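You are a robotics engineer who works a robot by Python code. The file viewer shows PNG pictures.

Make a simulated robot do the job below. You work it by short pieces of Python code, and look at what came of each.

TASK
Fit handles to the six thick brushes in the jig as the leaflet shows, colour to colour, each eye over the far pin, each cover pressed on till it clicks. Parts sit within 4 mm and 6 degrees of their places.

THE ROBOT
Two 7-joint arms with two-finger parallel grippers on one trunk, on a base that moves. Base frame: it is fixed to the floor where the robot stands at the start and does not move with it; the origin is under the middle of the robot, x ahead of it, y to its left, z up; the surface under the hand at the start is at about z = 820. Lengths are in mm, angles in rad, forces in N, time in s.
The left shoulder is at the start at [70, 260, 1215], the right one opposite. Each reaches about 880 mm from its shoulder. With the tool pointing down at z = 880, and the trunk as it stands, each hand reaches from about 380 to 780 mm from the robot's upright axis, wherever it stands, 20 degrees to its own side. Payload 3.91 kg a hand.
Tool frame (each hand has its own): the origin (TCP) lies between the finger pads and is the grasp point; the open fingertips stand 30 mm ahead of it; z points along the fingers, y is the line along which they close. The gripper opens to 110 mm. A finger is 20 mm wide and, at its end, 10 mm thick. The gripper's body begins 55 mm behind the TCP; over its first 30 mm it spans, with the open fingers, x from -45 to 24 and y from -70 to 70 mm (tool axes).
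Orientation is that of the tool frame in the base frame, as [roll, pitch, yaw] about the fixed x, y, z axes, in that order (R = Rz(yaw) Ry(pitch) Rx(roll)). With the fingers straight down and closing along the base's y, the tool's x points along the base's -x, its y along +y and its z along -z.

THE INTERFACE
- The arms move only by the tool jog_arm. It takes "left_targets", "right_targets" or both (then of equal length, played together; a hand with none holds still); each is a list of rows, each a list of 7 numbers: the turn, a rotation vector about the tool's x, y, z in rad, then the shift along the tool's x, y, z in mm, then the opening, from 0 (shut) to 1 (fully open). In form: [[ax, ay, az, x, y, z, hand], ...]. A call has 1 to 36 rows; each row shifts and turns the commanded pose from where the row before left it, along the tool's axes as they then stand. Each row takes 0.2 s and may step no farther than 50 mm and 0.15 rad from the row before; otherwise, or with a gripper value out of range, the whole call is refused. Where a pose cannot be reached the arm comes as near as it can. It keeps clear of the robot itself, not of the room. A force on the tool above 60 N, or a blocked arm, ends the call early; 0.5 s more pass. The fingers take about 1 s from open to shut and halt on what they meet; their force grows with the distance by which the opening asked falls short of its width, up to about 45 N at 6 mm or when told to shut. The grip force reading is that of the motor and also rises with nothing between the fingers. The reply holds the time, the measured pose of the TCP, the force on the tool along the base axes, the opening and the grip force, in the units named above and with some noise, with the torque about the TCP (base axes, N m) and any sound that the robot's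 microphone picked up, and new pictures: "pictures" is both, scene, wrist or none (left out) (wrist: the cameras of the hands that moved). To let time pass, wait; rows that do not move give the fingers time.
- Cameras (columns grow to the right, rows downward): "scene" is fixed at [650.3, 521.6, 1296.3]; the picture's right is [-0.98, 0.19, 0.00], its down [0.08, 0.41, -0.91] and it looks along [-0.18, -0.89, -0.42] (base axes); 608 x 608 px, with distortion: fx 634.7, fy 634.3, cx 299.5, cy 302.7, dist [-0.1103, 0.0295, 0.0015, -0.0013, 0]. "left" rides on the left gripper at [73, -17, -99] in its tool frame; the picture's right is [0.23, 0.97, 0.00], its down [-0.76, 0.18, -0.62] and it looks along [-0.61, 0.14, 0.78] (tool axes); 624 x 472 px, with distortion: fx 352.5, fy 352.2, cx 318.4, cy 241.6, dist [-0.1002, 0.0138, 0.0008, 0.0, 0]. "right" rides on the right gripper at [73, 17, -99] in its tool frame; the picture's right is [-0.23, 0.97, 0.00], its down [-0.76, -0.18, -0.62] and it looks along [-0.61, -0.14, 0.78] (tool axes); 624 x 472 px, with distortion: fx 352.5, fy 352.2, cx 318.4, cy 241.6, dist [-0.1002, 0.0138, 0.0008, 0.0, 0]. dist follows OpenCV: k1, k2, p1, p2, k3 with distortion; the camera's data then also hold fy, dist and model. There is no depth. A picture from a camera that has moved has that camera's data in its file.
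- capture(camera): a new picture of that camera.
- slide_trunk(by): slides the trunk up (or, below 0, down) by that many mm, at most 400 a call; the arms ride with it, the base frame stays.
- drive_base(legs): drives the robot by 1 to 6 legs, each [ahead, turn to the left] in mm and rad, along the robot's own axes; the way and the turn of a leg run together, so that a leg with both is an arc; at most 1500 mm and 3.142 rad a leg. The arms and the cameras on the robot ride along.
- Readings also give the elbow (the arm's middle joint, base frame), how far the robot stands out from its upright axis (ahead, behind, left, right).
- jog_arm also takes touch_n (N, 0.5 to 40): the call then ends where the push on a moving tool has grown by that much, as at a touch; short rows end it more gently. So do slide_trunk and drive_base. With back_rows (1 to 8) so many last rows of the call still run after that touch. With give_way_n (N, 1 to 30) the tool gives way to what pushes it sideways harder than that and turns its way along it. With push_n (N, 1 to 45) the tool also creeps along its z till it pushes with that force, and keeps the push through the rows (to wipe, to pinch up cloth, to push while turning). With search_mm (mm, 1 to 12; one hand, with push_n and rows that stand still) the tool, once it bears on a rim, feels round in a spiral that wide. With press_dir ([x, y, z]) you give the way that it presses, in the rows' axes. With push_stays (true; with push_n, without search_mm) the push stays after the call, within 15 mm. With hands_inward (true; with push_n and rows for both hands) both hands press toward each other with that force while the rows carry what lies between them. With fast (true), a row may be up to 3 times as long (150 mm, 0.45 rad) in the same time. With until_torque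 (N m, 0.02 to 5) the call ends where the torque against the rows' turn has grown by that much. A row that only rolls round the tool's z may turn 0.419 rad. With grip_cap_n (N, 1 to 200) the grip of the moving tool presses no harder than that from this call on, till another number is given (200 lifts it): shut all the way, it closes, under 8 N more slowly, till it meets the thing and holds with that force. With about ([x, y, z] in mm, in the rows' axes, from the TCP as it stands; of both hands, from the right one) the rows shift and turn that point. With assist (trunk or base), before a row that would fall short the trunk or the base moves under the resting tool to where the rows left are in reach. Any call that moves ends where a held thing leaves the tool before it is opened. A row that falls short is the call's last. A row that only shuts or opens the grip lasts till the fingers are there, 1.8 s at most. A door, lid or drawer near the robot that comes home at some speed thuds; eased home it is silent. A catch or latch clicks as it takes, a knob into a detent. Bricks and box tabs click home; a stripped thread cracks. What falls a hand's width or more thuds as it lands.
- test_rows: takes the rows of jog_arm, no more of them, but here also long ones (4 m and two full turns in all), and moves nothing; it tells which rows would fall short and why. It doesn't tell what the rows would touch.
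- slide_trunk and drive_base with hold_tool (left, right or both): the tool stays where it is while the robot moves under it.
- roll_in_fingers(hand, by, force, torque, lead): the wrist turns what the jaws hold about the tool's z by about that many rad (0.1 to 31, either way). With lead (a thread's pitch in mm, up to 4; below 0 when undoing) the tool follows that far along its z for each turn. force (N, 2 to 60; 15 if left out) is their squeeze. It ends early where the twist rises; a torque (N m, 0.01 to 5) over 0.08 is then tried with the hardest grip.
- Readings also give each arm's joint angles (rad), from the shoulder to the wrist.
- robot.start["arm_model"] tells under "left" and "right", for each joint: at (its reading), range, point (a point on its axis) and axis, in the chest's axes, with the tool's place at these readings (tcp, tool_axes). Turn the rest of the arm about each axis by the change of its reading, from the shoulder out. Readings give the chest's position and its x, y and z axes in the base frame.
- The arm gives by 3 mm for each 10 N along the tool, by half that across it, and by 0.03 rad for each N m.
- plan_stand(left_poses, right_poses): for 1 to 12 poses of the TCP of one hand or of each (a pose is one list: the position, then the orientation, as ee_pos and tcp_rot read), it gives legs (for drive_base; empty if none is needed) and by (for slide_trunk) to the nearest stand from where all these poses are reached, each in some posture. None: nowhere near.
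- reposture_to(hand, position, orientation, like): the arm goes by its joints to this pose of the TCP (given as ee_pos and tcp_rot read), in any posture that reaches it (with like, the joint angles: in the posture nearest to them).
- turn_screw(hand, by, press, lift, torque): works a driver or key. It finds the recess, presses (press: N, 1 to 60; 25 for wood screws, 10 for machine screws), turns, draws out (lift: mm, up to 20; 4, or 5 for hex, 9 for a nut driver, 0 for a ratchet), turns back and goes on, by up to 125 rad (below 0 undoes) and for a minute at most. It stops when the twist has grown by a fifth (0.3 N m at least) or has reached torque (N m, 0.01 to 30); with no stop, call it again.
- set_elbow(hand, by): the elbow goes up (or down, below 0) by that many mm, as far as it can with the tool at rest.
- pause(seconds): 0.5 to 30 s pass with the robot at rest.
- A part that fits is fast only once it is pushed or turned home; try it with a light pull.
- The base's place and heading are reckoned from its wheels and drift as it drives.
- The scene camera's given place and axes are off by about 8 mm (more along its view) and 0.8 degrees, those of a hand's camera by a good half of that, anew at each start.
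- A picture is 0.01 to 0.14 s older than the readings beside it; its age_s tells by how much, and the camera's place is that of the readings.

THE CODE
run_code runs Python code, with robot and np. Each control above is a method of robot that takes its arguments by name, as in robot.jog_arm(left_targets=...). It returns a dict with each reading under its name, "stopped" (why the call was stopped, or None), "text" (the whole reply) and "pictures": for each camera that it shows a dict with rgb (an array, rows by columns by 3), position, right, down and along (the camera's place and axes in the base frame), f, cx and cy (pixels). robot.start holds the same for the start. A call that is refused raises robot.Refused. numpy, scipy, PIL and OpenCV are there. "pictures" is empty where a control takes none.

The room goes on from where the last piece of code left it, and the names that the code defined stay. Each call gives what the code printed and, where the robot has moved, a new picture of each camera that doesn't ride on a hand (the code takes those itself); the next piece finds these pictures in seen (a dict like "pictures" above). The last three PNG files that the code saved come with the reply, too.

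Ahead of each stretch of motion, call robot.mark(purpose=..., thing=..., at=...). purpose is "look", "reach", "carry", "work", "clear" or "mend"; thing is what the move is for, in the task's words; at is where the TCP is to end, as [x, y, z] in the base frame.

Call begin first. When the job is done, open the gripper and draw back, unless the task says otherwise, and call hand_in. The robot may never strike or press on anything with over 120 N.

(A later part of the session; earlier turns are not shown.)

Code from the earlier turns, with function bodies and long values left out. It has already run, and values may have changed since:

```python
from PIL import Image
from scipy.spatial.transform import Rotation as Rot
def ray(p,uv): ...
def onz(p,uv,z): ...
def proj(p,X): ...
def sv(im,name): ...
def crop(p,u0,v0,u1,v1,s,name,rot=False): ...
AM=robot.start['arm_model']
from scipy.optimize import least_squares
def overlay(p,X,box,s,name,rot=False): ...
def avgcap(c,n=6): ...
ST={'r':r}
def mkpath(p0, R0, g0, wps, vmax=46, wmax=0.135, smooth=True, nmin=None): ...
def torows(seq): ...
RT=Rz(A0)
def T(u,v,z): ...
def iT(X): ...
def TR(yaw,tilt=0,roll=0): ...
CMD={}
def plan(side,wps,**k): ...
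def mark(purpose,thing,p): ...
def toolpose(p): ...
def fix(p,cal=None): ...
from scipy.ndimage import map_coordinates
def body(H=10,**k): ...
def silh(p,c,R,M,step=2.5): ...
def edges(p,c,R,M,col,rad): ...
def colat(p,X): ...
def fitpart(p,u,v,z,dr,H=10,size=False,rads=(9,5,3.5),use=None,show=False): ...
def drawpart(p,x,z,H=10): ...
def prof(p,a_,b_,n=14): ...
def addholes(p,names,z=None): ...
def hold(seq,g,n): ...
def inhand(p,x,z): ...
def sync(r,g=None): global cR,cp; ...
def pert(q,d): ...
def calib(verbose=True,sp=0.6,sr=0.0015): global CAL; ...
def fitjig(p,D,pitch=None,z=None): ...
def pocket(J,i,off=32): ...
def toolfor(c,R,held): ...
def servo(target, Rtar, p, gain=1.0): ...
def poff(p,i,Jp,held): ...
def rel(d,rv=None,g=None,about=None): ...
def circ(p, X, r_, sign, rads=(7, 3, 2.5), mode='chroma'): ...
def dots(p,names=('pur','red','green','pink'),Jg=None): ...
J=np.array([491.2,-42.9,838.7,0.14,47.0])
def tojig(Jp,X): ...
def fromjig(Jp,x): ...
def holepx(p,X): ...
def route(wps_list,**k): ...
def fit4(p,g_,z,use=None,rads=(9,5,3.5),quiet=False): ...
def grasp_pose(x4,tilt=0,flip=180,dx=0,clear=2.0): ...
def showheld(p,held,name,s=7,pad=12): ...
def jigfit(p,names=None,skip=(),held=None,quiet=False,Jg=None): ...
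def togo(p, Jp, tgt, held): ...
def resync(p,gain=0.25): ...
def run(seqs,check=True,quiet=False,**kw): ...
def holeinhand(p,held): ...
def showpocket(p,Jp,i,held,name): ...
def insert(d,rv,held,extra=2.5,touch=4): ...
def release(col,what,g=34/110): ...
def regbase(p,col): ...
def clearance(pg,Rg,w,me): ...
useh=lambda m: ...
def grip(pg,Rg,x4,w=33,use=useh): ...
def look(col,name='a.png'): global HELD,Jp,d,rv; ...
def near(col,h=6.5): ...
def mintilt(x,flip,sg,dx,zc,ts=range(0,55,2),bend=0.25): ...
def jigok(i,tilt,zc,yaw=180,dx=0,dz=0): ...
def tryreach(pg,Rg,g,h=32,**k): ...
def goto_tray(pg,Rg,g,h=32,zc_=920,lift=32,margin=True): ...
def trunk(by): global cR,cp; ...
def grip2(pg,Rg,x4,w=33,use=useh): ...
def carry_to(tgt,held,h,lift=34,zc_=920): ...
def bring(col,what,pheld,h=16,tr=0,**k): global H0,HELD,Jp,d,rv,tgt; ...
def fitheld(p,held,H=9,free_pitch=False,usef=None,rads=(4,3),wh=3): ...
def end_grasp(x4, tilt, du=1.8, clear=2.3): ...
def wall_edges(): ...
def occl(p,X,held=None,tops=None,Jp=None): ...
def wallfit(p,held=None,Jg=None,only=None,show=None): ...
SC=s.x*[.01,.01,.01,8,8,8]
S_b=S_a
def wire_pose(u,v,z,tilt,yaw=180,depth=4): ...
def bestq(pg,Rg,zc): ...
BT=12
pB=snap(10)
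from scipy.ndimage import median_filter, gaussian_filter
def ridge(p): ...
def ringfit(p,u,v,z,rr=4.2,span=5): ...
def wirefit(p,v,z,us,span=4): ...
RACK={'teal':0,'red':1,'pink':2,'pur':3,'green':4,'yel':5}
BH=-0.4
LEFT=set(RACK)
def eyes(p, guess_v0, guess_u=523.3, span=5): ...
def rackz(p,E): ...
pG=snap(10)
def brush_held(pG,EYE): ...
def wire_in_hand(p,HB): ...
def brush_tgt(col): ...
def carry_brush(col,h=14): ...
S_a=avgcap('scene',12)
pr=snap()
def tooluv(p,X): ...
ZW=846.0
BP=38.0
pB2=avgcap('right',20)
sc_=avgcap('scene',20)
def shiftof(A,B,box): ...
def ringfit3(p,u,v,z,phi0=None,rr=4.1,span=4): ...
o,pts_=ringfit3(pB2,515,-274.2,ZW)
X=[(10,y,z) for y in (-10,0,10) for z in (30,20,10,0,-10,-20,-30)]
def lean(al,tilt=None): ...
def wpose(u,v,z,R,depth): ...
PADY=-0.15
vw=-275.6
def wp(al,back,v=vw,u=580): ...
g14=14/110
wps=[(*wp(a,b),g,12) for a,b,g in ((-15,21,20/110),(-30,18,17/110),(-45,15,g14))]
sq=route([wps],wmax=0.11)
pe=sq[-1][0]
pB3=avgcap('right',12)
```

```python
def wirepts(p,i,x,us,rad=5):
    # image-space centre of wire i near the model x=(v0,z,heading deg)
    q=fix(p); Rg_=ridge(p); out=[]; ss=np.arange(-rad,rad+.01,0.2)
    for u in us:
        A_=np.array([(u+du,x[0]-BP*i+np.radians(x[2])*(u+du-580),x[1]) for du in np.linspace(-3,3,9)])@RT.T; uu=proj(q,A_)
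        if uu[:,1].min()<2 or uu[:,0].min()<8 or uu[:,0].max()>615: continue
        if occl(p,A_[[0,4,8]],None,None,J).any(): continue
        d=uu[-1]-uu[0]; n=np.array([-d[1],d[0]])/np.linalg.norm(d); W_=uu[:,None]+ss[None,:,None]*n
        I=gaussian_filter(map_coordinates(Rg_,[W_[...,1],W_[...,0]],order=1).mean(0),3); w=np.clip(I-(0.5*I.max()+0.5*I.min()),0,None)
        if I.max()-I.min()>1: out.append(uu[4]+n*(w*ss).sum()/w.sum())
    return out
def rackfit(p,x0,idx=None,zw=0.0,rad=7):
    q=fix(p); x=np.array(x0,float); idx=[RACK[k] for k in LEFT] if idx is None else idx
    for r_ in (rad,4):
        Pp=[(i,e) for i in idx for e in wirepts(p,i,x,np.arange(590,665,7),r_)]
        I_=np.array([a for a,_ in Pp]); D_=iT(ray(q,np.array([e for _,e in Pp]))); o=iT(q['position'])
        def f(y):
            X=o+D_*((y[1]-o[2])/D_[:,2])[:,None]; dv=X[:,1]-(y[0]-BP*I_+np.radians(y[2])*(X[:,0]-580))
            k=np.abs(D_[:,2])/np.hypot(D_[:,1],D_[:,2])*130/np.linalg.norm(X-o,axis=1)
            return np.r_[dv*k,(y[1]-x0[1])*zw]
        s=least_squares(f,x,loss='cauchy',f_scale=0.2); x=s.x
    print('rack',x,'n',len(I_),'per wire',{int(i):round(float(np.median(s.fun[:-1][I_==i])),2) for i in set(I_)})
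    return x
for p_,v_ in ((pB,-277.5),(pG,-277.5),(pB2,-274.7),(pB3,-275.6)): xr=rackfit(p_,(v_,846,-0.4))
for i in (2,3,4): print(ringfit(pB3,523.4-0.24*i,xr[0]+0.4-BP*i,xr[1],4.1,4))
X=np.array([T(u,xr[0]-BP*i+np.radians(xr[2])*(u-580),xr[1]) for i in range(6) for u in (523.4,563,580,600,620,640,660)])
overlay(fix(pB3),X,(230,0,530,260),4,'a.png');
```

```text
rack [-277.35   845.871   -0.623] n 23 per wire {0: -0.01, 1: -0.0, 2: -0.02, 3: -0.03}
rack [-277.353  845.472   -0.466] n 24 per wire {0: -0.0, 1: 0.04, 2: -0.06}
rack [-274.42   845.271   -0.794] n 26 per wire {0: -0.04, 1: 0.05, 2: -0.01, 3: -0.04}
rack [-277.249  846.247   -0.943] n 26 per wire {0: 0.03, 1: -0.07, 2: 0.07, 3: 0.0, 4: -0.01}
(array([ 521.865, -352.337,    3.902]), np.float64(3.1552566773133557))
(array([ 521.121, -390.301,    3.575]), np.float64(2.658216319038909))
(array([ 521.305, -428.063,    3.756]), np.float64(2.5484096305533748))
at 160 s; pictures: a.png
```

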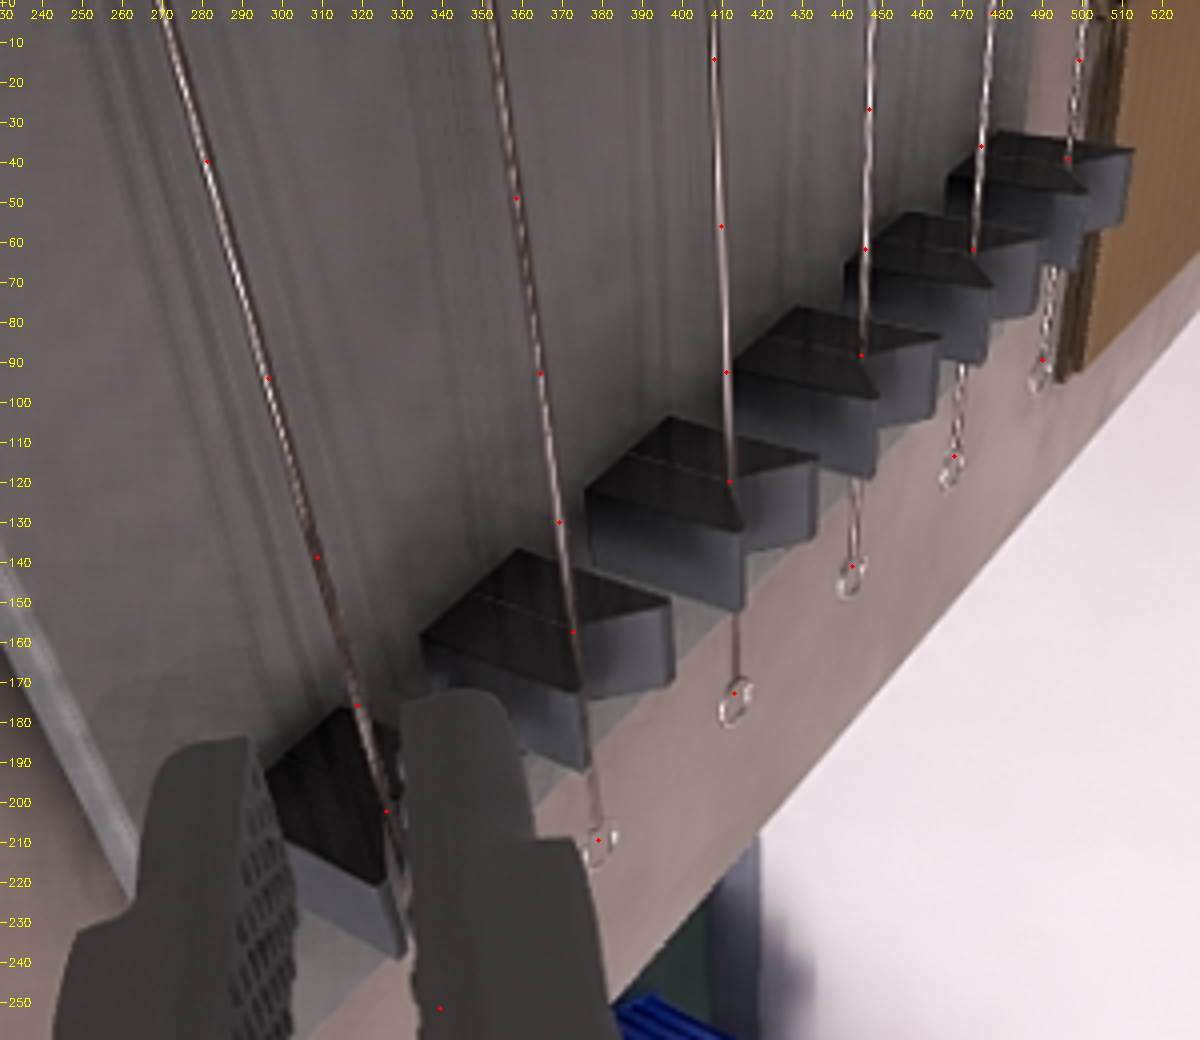

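```python
def wire_rel(p,x,i,ug,depth):
    # move (world shift of the grasp point, turn) that puts the wire at u=ug between the pads
    t,Rt=toolpose(p); gp=t+Rt@np.array([0,PADY,30-depth]); w_=T(ug,x[0]-BP*i+np.radians(x[2])*(ug-580),x[1])
    dirv=T(np.cos(np.radians(x[2])),np.sin(np.radians(x[2])),0); n=np.cross(dirv,Rt[:,1]); n/=np.linalg.norm(n)
    ang=np.arcsin(dirv@Rt[:,1]); rv=n*ang
    d=w_-gp; print('wire in tool axes',(Rt.T@d).round(2),'turn',np.degrees(ang).round(2)); return d,rv
d,rv=wire_rel(pB3,xr,0,578.5,5.5)
pc,Rc,_=CMD['right']; ab=np.array([0,PADY,24.5]); zt=Rc[:,2]
w1=rel(d-10*zt,rv,12/110,ab); w2=rel(d,rv,10/110,ab)
sq=plan('right',[(*w1,6),(*w2,4)])
mark('mend','teal brush',w2[0])
run({'right':hold(sq,10/110,1)},touch_n=5)
pG2=avgcap('right',12); xr=rackfit(pG2,xr); d,rv=wire_rel(pG2,xr,0,578.5,5.5)
overlay(fix(pG2),tooluv(pG2,[(x,PADY,24.5-x*np.tan(np.radians(BT))) for x in (-10,0,10,20,30,40,50)]),(230,60,430,260),5,'a.png');
```

```text
wire in tool axes [ 0.21  1.74 22.76] turn 0.48
right 8 rows t 162.3 at [ 584.2 -260.4  862.6] err [-0.6  1.   0.1] [ 0.16 -0.13  0.15] F [-0.9  0.5 -0.1] grip 9.8 0.1 q [ 1.377  0.34  -2.403  1.822 -1.302  0.185  0.579] el [ 724. -207. 1228.] chest 1322.0
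rack [-276.413  845.448   -0.727] n 30 per wire {0: -0.01, 1: 0.04, 2: -0.01, 3: 0.0, 4: -0.09}
wire in tool axes [-2.12  0.28 -0.43] turn 0.07
at 162 s; pictures: scene, a.png
```

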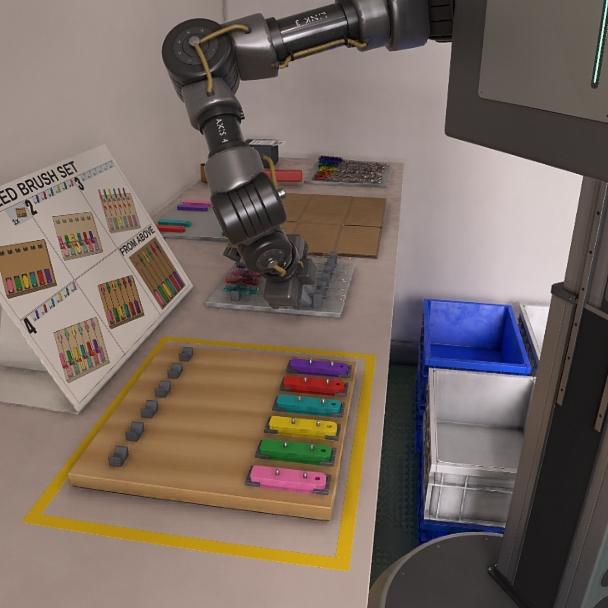

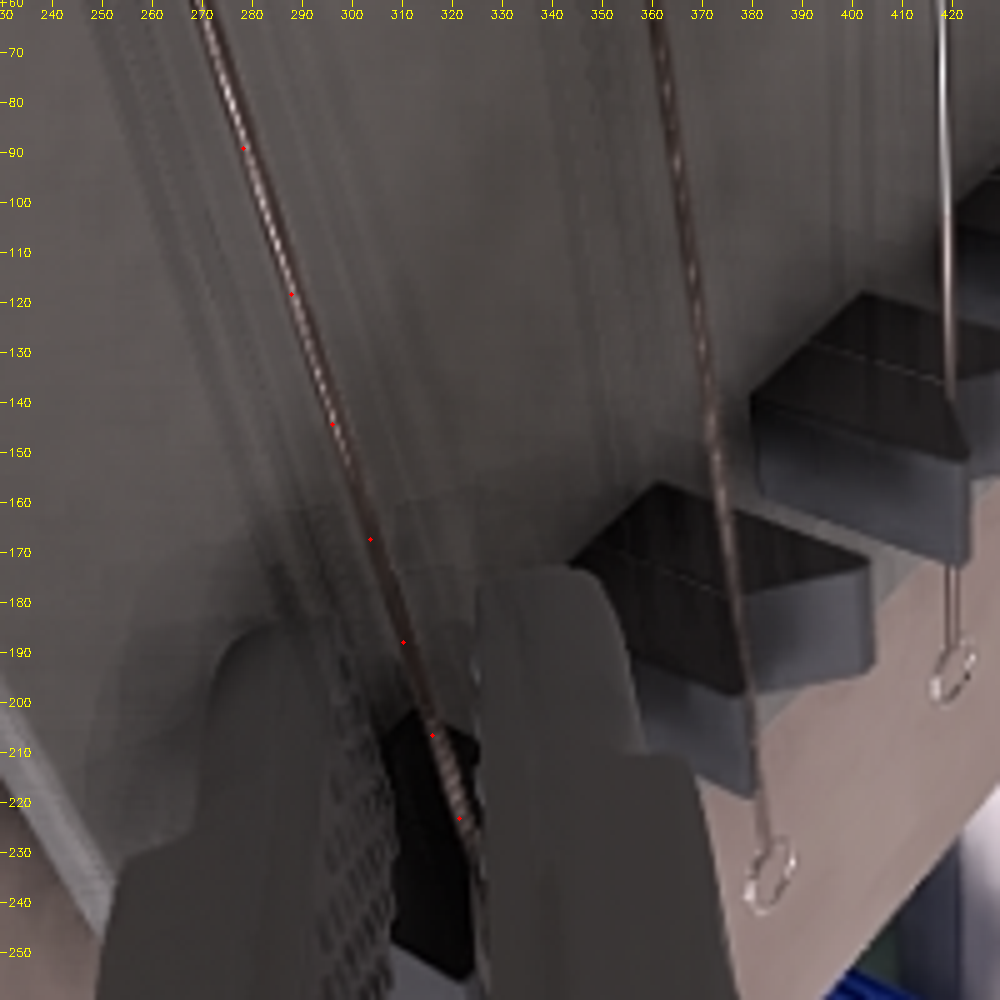

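```python
def tealprof(S):
    q=pert(S,SC); us=np.arange(645,760,0.5); out=[]
    for u in us:
        uu=proj(q,np.array([T(u,-278.5,z) for z in np.linspace(845,851,7)])); im=S['rgb'].astype(float)
        out.append(np.mean(map_coordinates(im[...,1]+im[...,2]-2*im[...,0],[uu[:,1],uu[:,0]],order=1)))
    o=np.array(out); h=(np.percentile(o,75)+np.percentile(o,5))/2; k=np.where(o>h)[0]; return us[k[0]],us[k[-1]]
for nm,A in (('start',robot.start['pictures']['scene']),('S_a',S_a),('S_b',S_b),('now',sc_)): print(nm,tealprof(A))
for i in (1,2): print(ringfit(pG2,523.4-0.24*i,xr[0]+0.6-BP*i,xr[1],4.1,4))
for u_ in (514.5,515.5):
    pass
a=overlay(fix(pB2),pts_((515.3,-274.0,np.radians(112)),4.1)[::2],(322,232,352,262),24,None)
b=overlay(fix(pB2),None,(322,232,352,262),24,None); sv(np.hstack([a,b]),'a.png')
```

```text
start (np.float64(670.5), np.float64(735.0))
S_a (np.float64(645.0), np.float64(759.5))
S_b (np.float64(670.5), np.float64(735.5))
now (np.float64(662.5), np.float64(727.5))
(array([ 523.711, -314.016,    3.972]), np.float64(2.844156798513451))
(array([ 523.498, -351.893,    3.739]), np.float64(2.8714440128966414))
at 162 s; pictures: a.png
```

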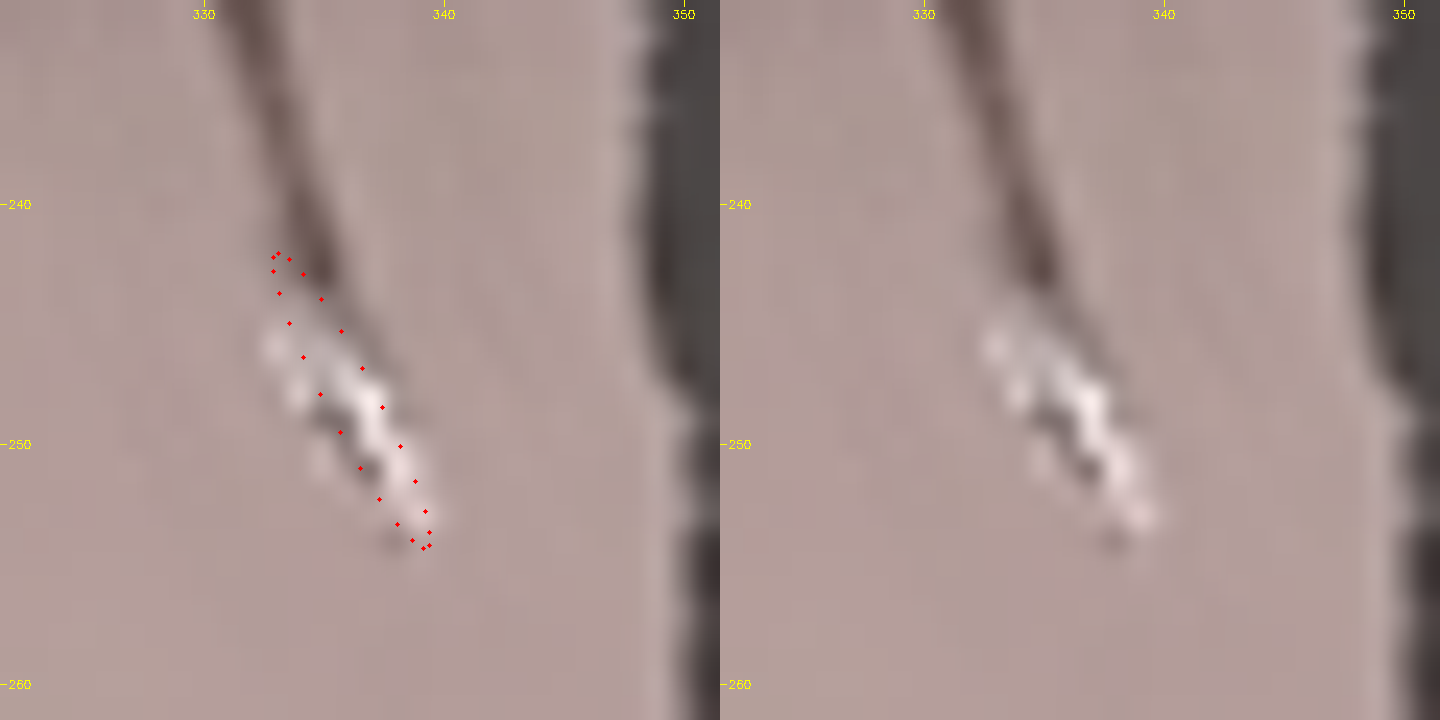

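```python
pc,Rc,gc=CMD['right']; p1=pc+0.45*Rc[:,1]
mark('mend','teal brush',p1)
run({'right':[(pc,Rc,gc),(p1,Rc,gc),(p1,Rc,gc)]},quiet=True)
pG2=avgcap('right',8); xr=rackfit(pG2,xr); d,rv=wire_rel(pG2,xr,0,578.5,5.5)
t,Rt=toolpose(pG2); off=(Rt.T@d)[1]
if -0.7<off<0.2:
    gw=0.9/110
    run({'right':[(p1,Rc,gc),(p1,Rc,gw),(p1,Rc,gw)]},grip_cap_n=5)
    pC=avgcap('right',8)
    overlay(fix(pC),tooluv(pC,[(x,PADY,24.5-x*np.tan(np.radians(BT))) for x in (-10,0,10,20,30,40,50)]),(230,60,430,260),5,'a.png');
```

```text
rack [-275.886  845.822   -0.53 ] n 27 per wire {0: -0.02, 1: 0.06, 2: 0.02, 3: -0.03, 4: -0.07}
wire in tool axes [ 0.26 -0.97 -0.63] turn -0.09
at 163 s; pictures: scene
```

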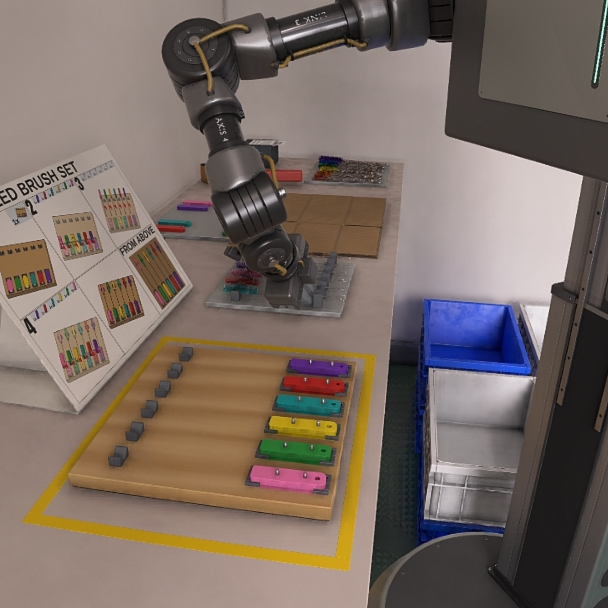

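```python
pc,Rc,gc=CMD['right']; g45=4.6/110
print(ST['r']['right_ee_pos'])
run({'right':[(pc,Rc,gc),(pc,Rc,g45),(pc,Rc,g45),(pc,Rc,g45)]})
pG2=avgcap('right',8); xr=rackfit(pG2,xr); d,rv=wire_rel(pG2,xr,0,578.5,5.5)
for i in (1,2): print(ringfit(pG2,523.4-0.24*i,xr[0]+0.6-BP*i,xr[1],4.1,4))
t,Rt=toolpose(pG2); off=(Rt.T@d)[1]
if -1.2<off<0.25:
    gw=0.9/110
    run({'right':[(pc,Rc,g45),(pc,Rc,gw),(pc,Rc,gw)]},grip_cap_n=5)
    pC=avgcap('right',8)
    overlay(fix(pC),tooluv(pC,[(x,PADY,24.5-x*np.tan(np.radians(BT))) for x in (-10,0,10,20,30,40,50)]),(230,60,430,260),5,'a.png');
```

```text
[454.4, -447.7, 863.6]
right 3 rows t 163.8 at [ 582.  -261.   863.5] err [-2.8  0.7  0.7] [ 0.16 -0.13  0.15] F [ 0.2 -0.2  0.8] grip 3.8 0.1 q [ 1.377  0.342 -2.402  1.827 -1.302  0.183  0.583] el [ 721. -204. 1227.] chest 1322.0
rack [-275.621  845.884   -0.729] n 26 per wire {0: -0.03, 1: 0.02, 2: 0.01, 3: -0.01, 4: -0.05}
wire in tool axes [ 0.13 -0.89 -0.73] turn 0.06
(array([ 522.457, -313.018,    4.032]), np.float64(3.193104208273488))
(array([ 521.648, -351.046,    3.645]), np.float64(2.605866753312805))
right 2 rows t 164.4 at [ 581.9 -260.8  863.6] err [-2.9  0.9  0.8] [ 0.16 -0.13  0.15] F [-1.1  0.4  0.4] grip 0.1 27.1 q [ 1.377  0.342 -2.402  1.827 -1.302  0.183  0.585] el [ 721. -204. 1227.] chest 1322.0
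at 164 s; pictures: scene, a.png
```

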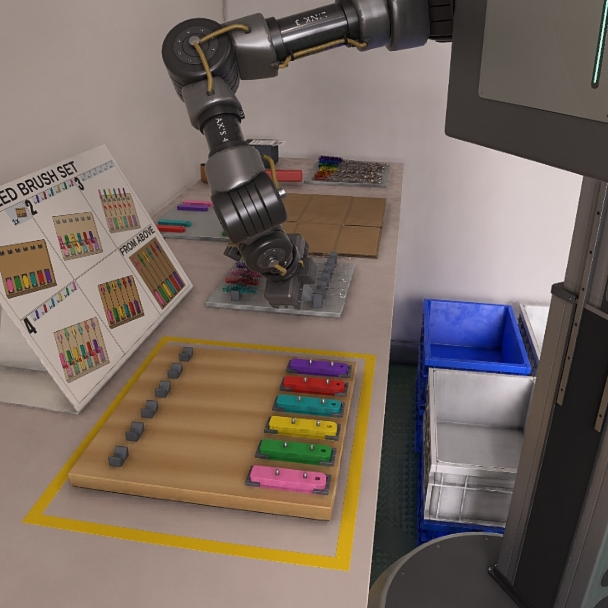

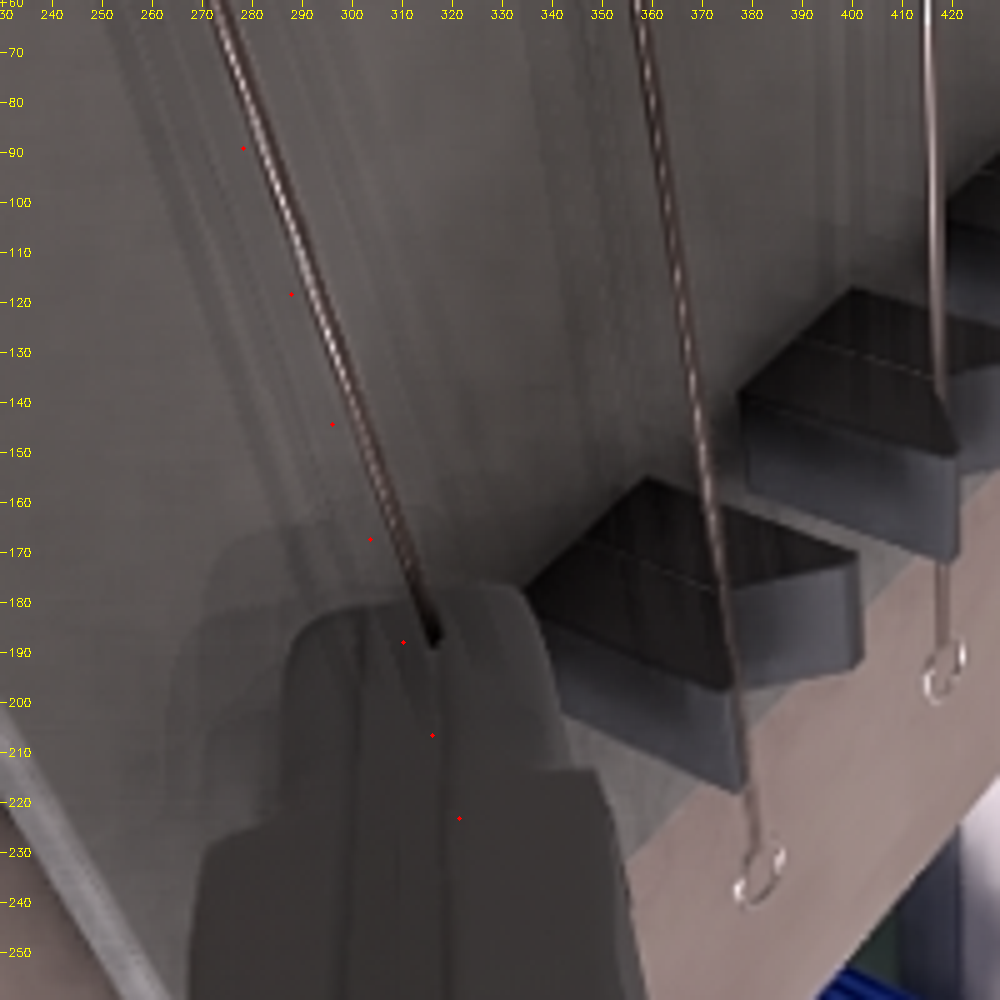

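```python
s2=avgcap('scene',16); print(tealprof(s2))
a=overlay(s2,None,(200,235,370,330),7,None); sv(a,'a.png')
pC2=avgcap('right',8)
def wire_line(p,depth=5.5,xs=(16,24,32,40,48,56),tl=None):
    # tool y of the held wire at tool x, if it lies level at that depth
    q=fix(p); Rg_=ridge(p); ss=np.arange(-5,5.01,0.1); out=[]; tl=np.tan(np.radians(BT if tl is None else tl))
    for x in xs:
        X=tooluv(p,[(x+du,s_,30-depth-(x+du)*tl) for du in np.linspace(-3,3,9) for s_ in ss]); uu=proj(q,X)
        if uu[:,1].min()<1: continue
        I=gaussian_filter(map_coordinates(Rg_,[uu[:,1],uu[:,0]],order=1).reshape(9,-1).mean(0),3); w=np.clip(I-(0.5*I.max()+0.5*I.min()),0,None); out.append((w*ss).sum()/w.sum())
    return np.array(out)
print(wire_line(pG2),wire_line(pC),wire_line(pC2))
crop(pC2,280,160,350,215,14,'b.png')
print(ST['r']['text'][-600:])
```

```text
(np.float64(663.5), np.float64(729.5))
[-1.032 -1.063 -1.11  -0.98  -0.996 -1.001] [2.079 1.86  1.744 1.49  1.259 1.039] [2.074 1.863 1.743 1.483 1.257 1.032]
ntact_force: [-0.9, 0.8, 0.4]
right_mean force: [-0.03, 0.33, 0.26]
right_wrist_torque: [-0.02, -0.02, -0.06]
right_grip_width: 0.1
right_grip_force: 27.1
right_joint angles: [1.377, 0.342, -2.402, 1.827, -1.302, 0.183, 0.585]
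right_elbow: [604.1, -442.8, 1227.2]
right joints allow a turn about the tool's z of: [2.443, -3.491]
trunk travel left (down, up): [-829.0, 111.0]
robot x, y, heading: [106.1, -193.9, 0.25]
stands out: [493.0, 284.0, 649.0, 443.0]
chest position: [104.5, -193.7, 1322.0]
chest axes: [[0.969, 0.2472, -0.0001], [-0.2472, 0.969, -0.0002], [0.0, 0.0002, 1.0]]
stops so far: 1
at 164 s; pictures: a.png, b.png
```

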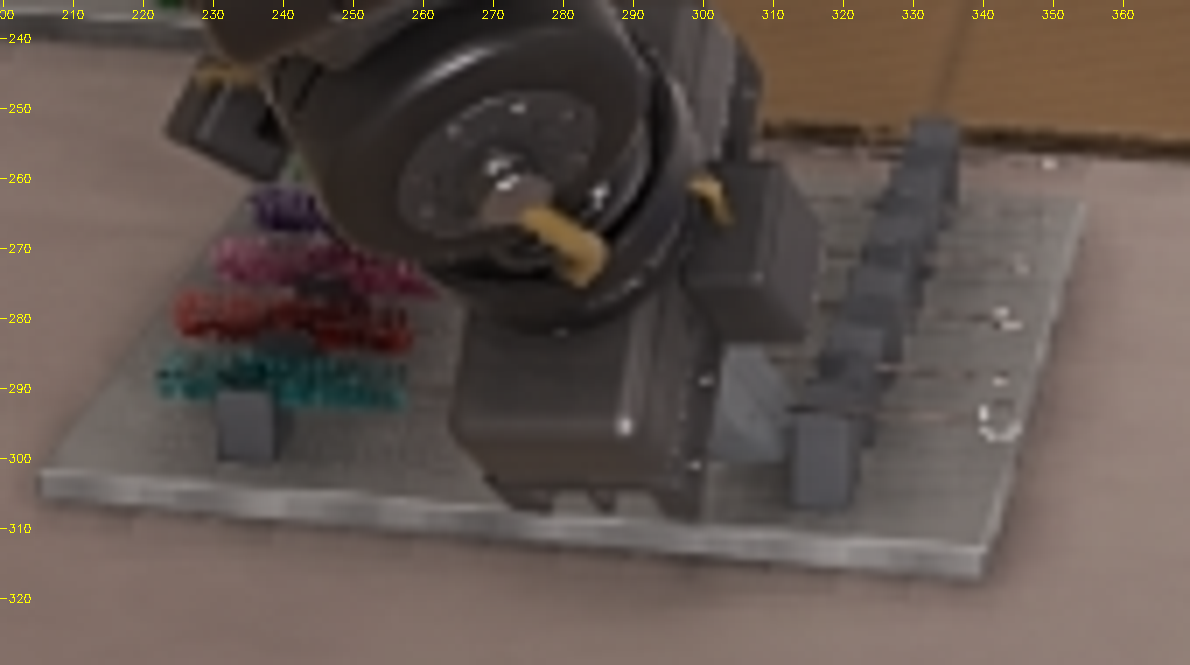

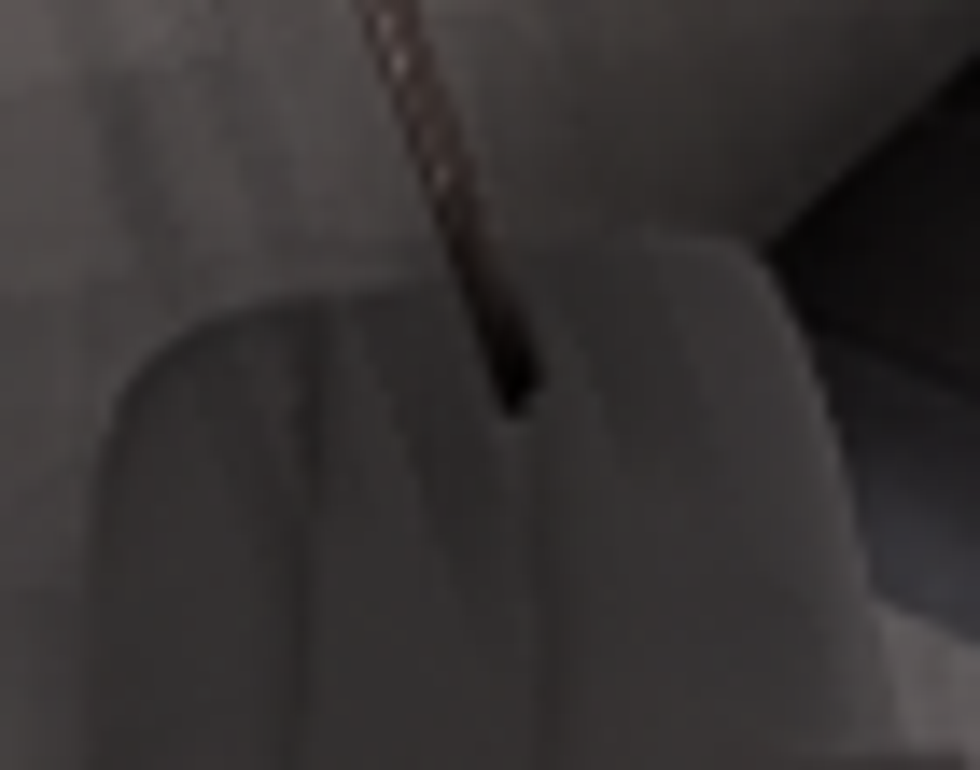

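```python
pc,Rc,gc=CMD['right']; g6=6/110; p1=pc-2.5*Rc[:,1]
mark('mend','teal brush',p1)
run({'right':[(pc,Rc,gc),(p1,Rc,g6),(p1,Rc,g6),(p1,Rc,g6)]})
pC3=avgcap('right',8); print(wire_line(pC3)); xr=rackfit(pC3,xr,idx=[1,2,3,4]); wire_rel(pC3,xr,0,578.5,5.5)
overlay(fix(pC3),tooluv(pC3,[(x,PADY,24.5-x*np.tan(np.radians(BT))) for x in (-10,0,10,20,30,40,50)]),(230,60,430,260),5,'a.png');
s2=avgcap('scene',16); print(tealprof(s2)); overlay(s2,None,(200,235,370,330),7,'b.png');
```

```text
right 3 rows t 165.3 at [ 581.1 -259.1  860.9] err [-3.8  0.9 -0.2] [ 0.16 -0.13  0.09] F [-0.1 -0.5 -0.2] grip 6.0 0.1 q [ 1.374  0.337 -2.402  1.819 -1.302  0.183  0.583] el [ 722. -205. 1229.] chest 1322.0
code116:11: RuntimeWarning: invalid value encountered in scalar divide
  I=gaussian_filter(map_coordinates(Rg_,[uu[:,1],uu[:,0]],order=1).reshape(9,-1).mean(0),3); w=np.clip(I-(0.5*I.max()+0.5*I.min()),0,None); out.append((w*ss).sum()/w.sum())
[-3.901 -0.138 -4.211  1.133  3.102    nan]
rack [-277.5    845.098   -0.476] n 17 per wire {1: -0.0, 2: 0.02, 3: -0.02, 4: -0.02}
wire in tool axes [ 1.    1.91 -0.88] turn -0.24
(np.float64(645.0), np.float64(738.0))
at 168 s; pictures: scene, a.png, b.png
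```

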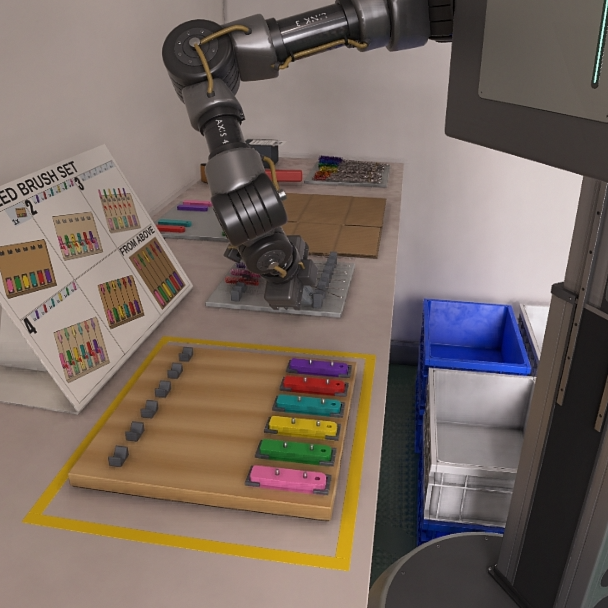

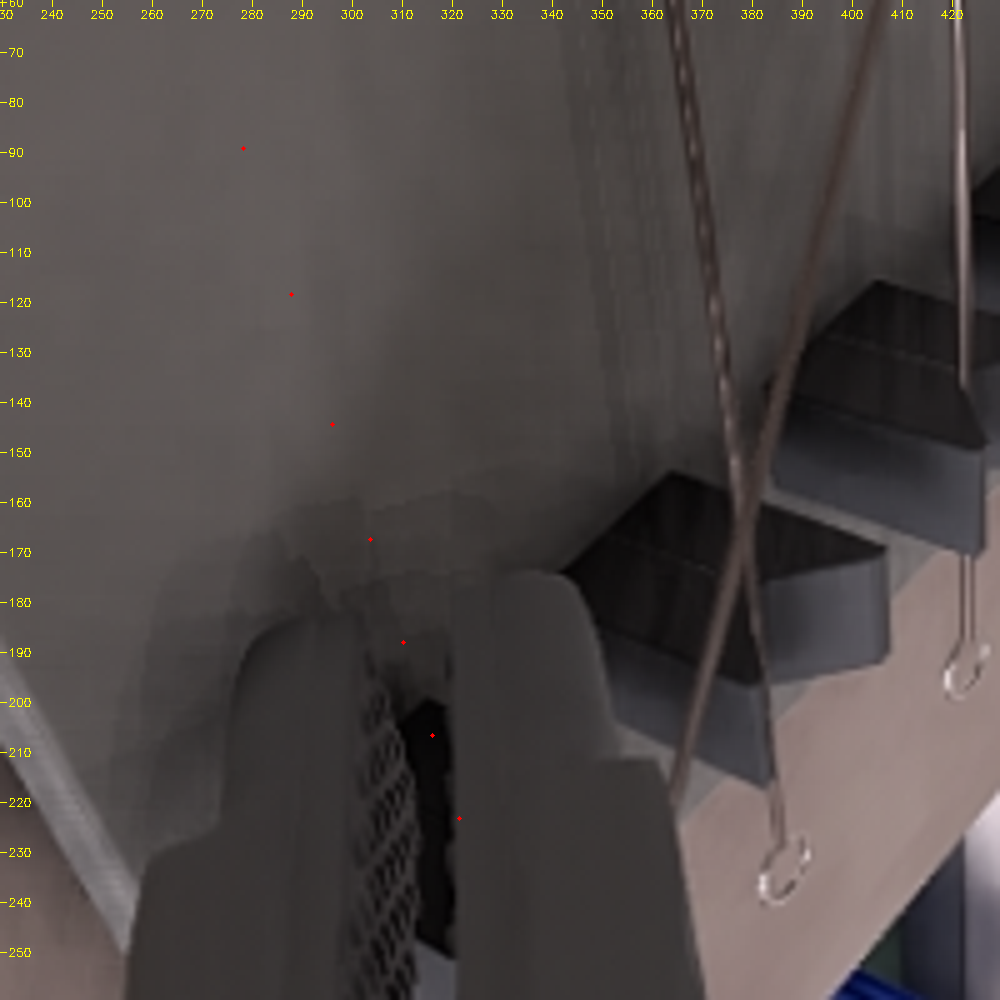

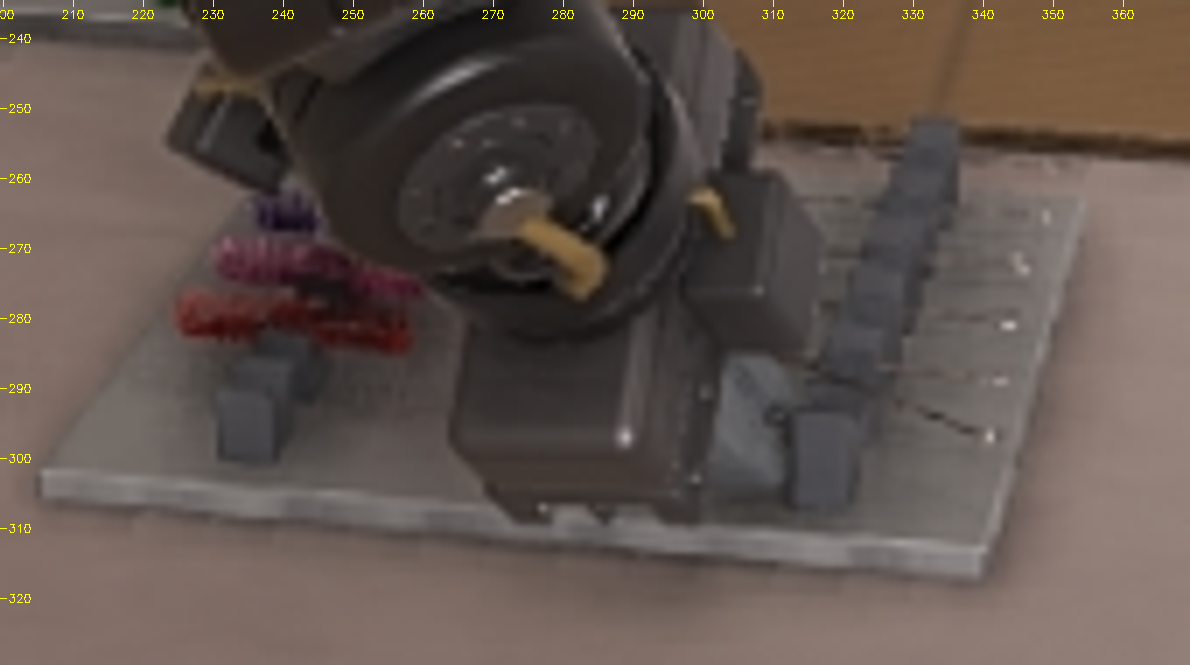

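```python
pC3=avgcap('right',12)
Image.fromarray(pC3['rgb']).resize((1248,944),Image.BICUBIC).save('a.png')
crop(pC3,330,0,560,260,4,'b.png')
print(ST['r']['text'][-300:])
```

```text
the tool's z of: [2.443, -3.491]
trunk travel left (down, up): [-829.0, 111.0]
robot x, y, heading: [106.1, -193.9, 0.25]
stands out: [493.0, 284.0, 649.0, 441.0]
chest position: [104.6, -193.9, 1322.0]
chest axes: [[0.969, 0.2472, -0.0001], [-0.2472, 0.969, 0.0], [0.0001, 0.0, 1.0]]
stops so far: 1
at 168 s; pictures: a.png, b.png
```

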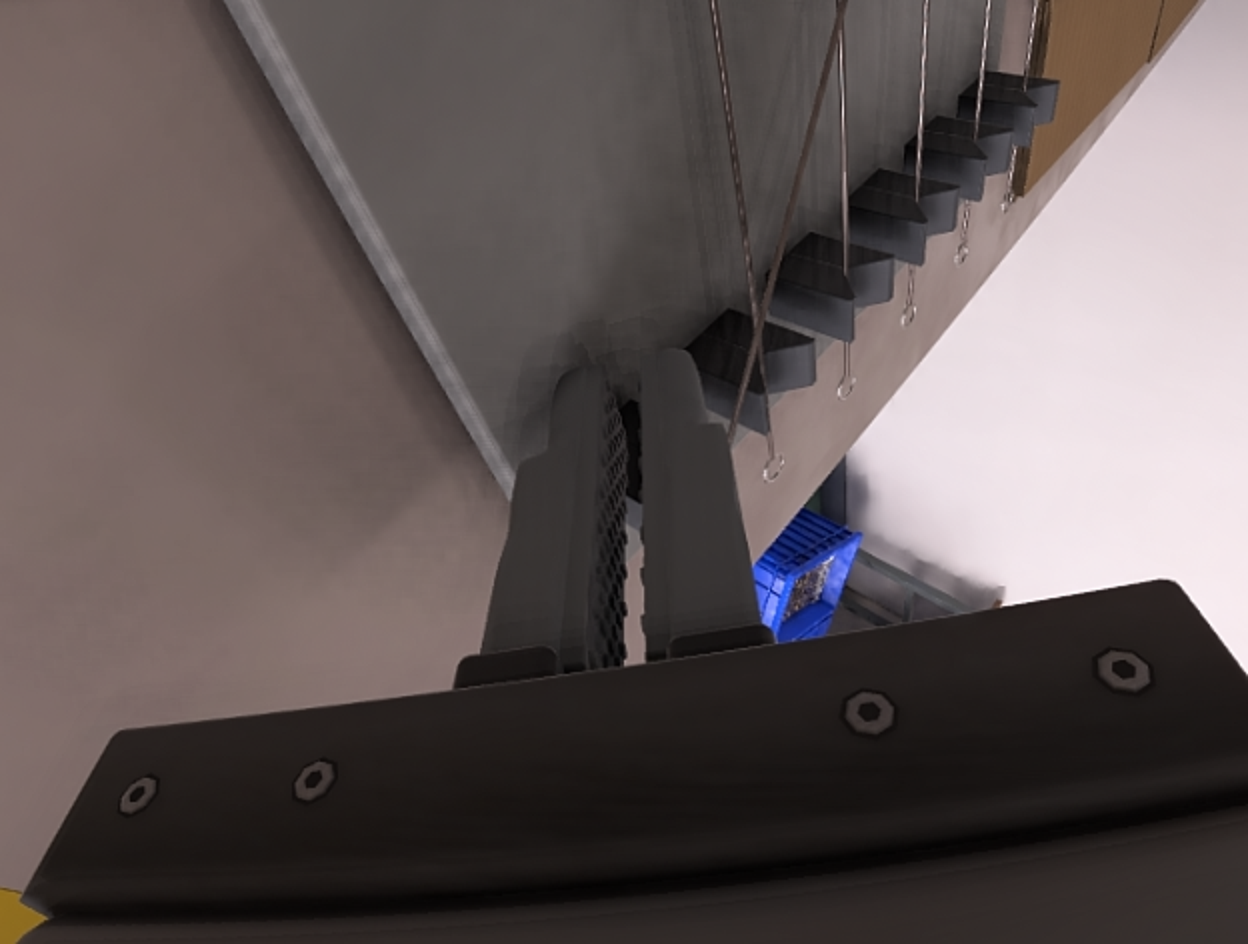

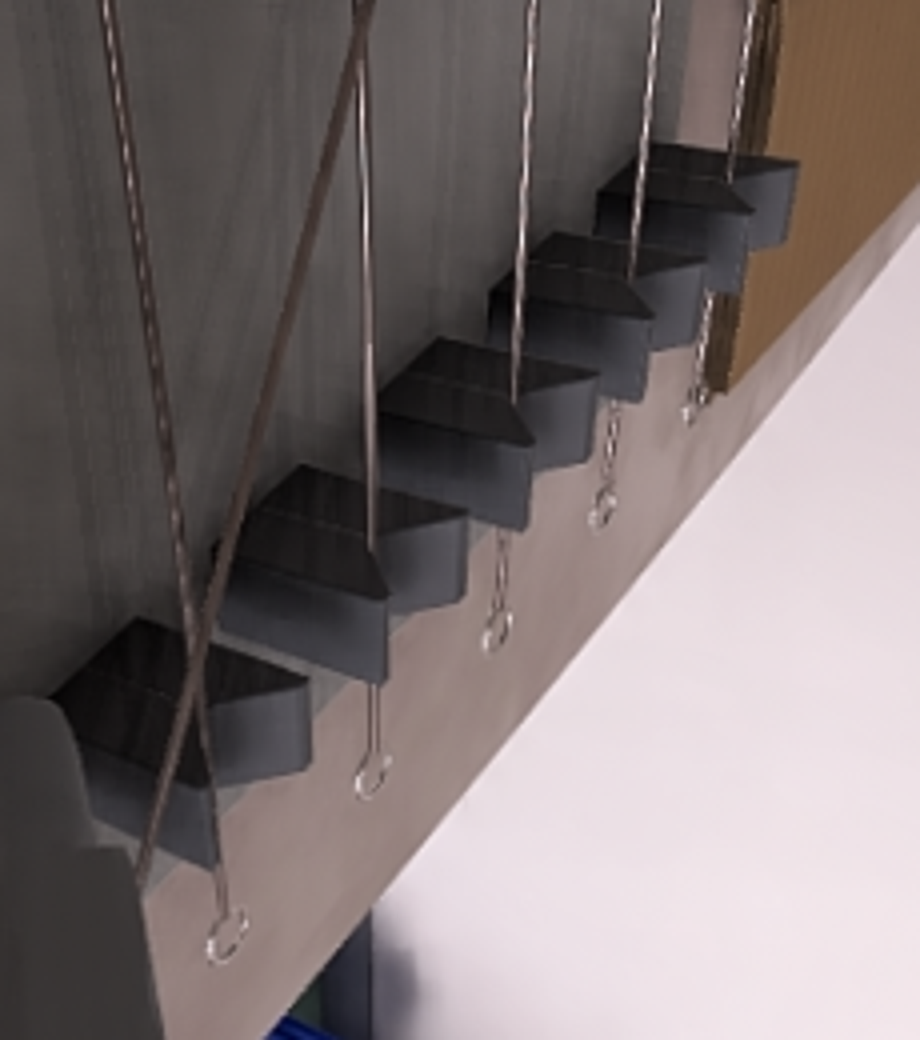

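```python
s2=avgcap('scene',30); overlay(s2,None,(290,270,355,312),18,'a.png'); Sq=pert(s2,SC)
# correct the scene camera's small offset with the red wire/eye
print('red eye in scene',proj(Sq,T(523,-315,845.6)),'pink',proj(Sq,T(522.7,-353,845.6)))
q=fix(pC3); D_=ray(q,np.array([(423.3,0),(366,220)])); n=np.cross(D_[0],D_[1]); o=q['position']
t,Rt=toolpose(pC3)
for px in [(341,297),(334,294.3),(327.5,291.7),(316,287)]:
    d=ray(Sq,np.array([px]))[0]; X=Sq['position']+d*((o-Sq['position'])@n)/(d@n); print(px,iT(X).round(1),'tool',(Rt.T@(X-t)).round(1),proj(q,X))
```

```text
red eye in scene [[340.204 287.729]] pink [[342.682 279.549]]
(341, 297) [496.5 -61.4 943.1] tool [-126.2  -82.1 -176. ] [[-10000. -10000.]]
(334, 294.3) [505.9 -59.8 947. ] tool [-117.8  -80.5 -181.8] [[-10000. -10000.]]
(327.5, 291.7) [516.5 -74.5 943.5] tool [-104.6  -72.6 -171.4] [[-10000. -10000.]]
(316, 287) [ 539.2 -122.   928.4] tool [ -73.1  -49.7 -133. ] [[-10000. -10000.]]
at 168 s; pictures: a.png
```

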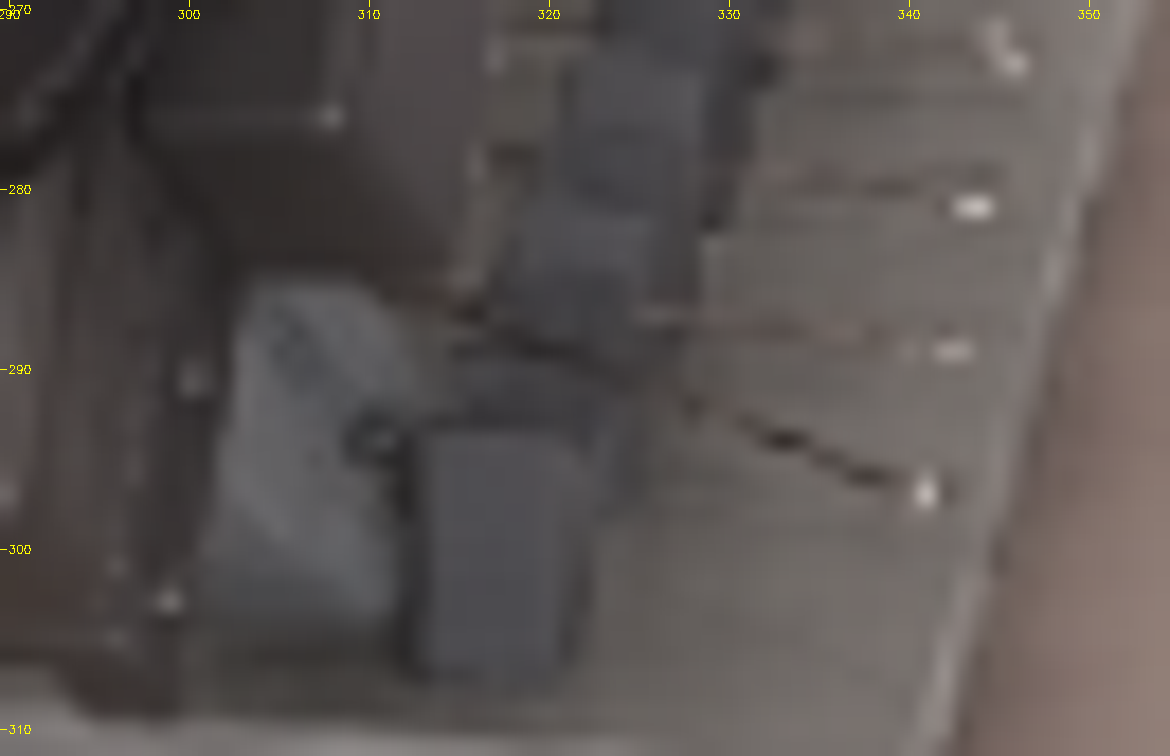

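```python
pts=np.array([(423.3,0),(409,55),(395,109),(380.5,165),(366,220)])
for z in (848,856,870,885): 
    X=onz(q,pts,z); print(z,iT(X)[:,:2].round(1).tolist(),'dist',((X-o)@q['along']).round(),'tool of last',(Rt.T@(X[-1]-t)).round(1))
for z in (840,848,856): print(z,iT(onz(Sq,np.array([(341,296.7),(333,293.9),(320,289),(314,286)]),z))[:,:2].round(1).tolist())
im=pC3['rgb'].astype(float).mean(2)
def width(c,dirv,L=6):
    dirv=np.array(dirv,float); dirv/=np.linalg.norm(dirv); nn=np.array([-dirv[1],dirv[0]]); ss=np.arange(-7,7.01,0.1)
    W_=np.array(c)+np.linspace(-L,L,25)[:,None,None]*dirv+ss[None,:,None]*nn; col=pC3['rgb'].astype(float); I=map_coordinates(col[...,0]-col[...,1],[W_[...,1],W_[...,0]],order=1).mean(0); I2=map_coordinates(im,[W_[...,1],W_[...,0]],order=1).mean(0)
    return I-np.median(I),I2-np.median(I2)
import matplotlib; matplotlib.use('Agg'); import matplotlib.pyplot as plt
fig,ax=plt.subplots(1,2,figsize=(12,5))
for c,dv,l in (((414,33),(-0.27,1),'teal top'),((401,82),(-0.27,1),'teal 2'),((391,122),(-0.27,1),'teal 3'),((369,207),(-0.26,1),'teal low'),((361,33),(0.1,1),'red top'),((368,100),(0.12,1),'red mid')):
    a,b=width(c,dv); ax[0].plot(np.arange(-7,7.01,0.1),a,label=l); ax[1].plot(np.arange(-7,7.01,0.1),b)
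ax[0].legend(); fig.savefig('a.png')
```

```text
848 [[627.3, -352.1], [610.6, -340.0], [592.9, -327.5], [572.8, -313.5], [550.8, -298.1]] dist [128. 137. 145. 156. 167.] tool of last [-23.4  18.8  41.5]
856 [[632.1, -338.7], [617.0, -327.9], [601.2, -316.6], [583.1, -304.0], [563.2, -290.2]] dist [115. 123. 131. 140. 150.] tool of last [-13.6  18.6  27.9]
870 [[640.5, -315.5], [628.3, -306.7], [615.5, -297.6], [600.9, -287.4], [584.9, -276.2]] dist [ 93.  99. 106. 113. 121.] tool of last [ 3.5 18.3  4.1]
885 [[649.5, -290.5], [640.5, -284.0], [630.9, -277.2], [620.1, -269.6], [608.1, -261.3]] dist [69. 74. 79. 84. 90.] tool of last [ 21.9  18.1 -21.4]
840 [[518.6, -289.2], [533.7, -298.6], [559.2, -315.7], [571.7, -327.1]]
848 [[516.8, -271.6], [531.7, -280.8], [556.7, -297.6], [569.1, -308.8]]
856 [[515.1, -254.0], [529.8, -263.0], [554.3, -279.6], [566.4, -290.6]]
Traceback (most recent call last):
  File "code120", line 11, in <module>
    import matplotlib; matplotlib.use('Agg'); import matplotlib.pyplot as plt
    ^^^^^^^^^^^^^^^^^
ModuleNotFoundError: No module named 'matplotlib'
at 168 s; pictures: none, as the robot has not moved
```

```python
pc,Rc,gc=CMD['right']; p1=pc-32*Rc[:,2]
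mark('mend','teal brush',p1)
sq=plan('right',[(pc-12*Rc[:,2],Rc,gc,6),(p1,Rc,gc,10)],smooth=False)
gw=3.3/110
sq=sq[:-1]+[(p1,Rc,gw)]*3
run({'right':sq},grip_cap_n=200)
pC4=avgcap('right',8); Image.fromarray(pC4['rgb']).resize((1248,944),Image.BICUBIC).save('a.png')
s2=avgcap('scene',16); overlay(s2,None,(200,235,370,330),7,'b.png');
q=fix(pC4); print([proj(q,onz(fix(pC3),pts,z))[[1,3]].round().tolist() for z in (848,856,870)])
```

```text
right 6 rows t 169.0 at [ 589.3 -236.8  885.3] err [-2.2  1.   2.1] [ 0.15 -0.18  0.09] F [ 0.1  0.  -0.3] grip 4.2 0.1 q [ 1.426  0.316 -2.368  1.824 -1.337  0.246  0.581] el [ 721. -194. 1244.] chest 1322.0
[[[395.0, 48.0], [372.0, 141.0]], [[393.0, 47.0], [371.0, 139.0]], [[390.0, 46.0], [369.0, 134.0]]]
at 169 s; pictures: scene, a.png, b.png
```

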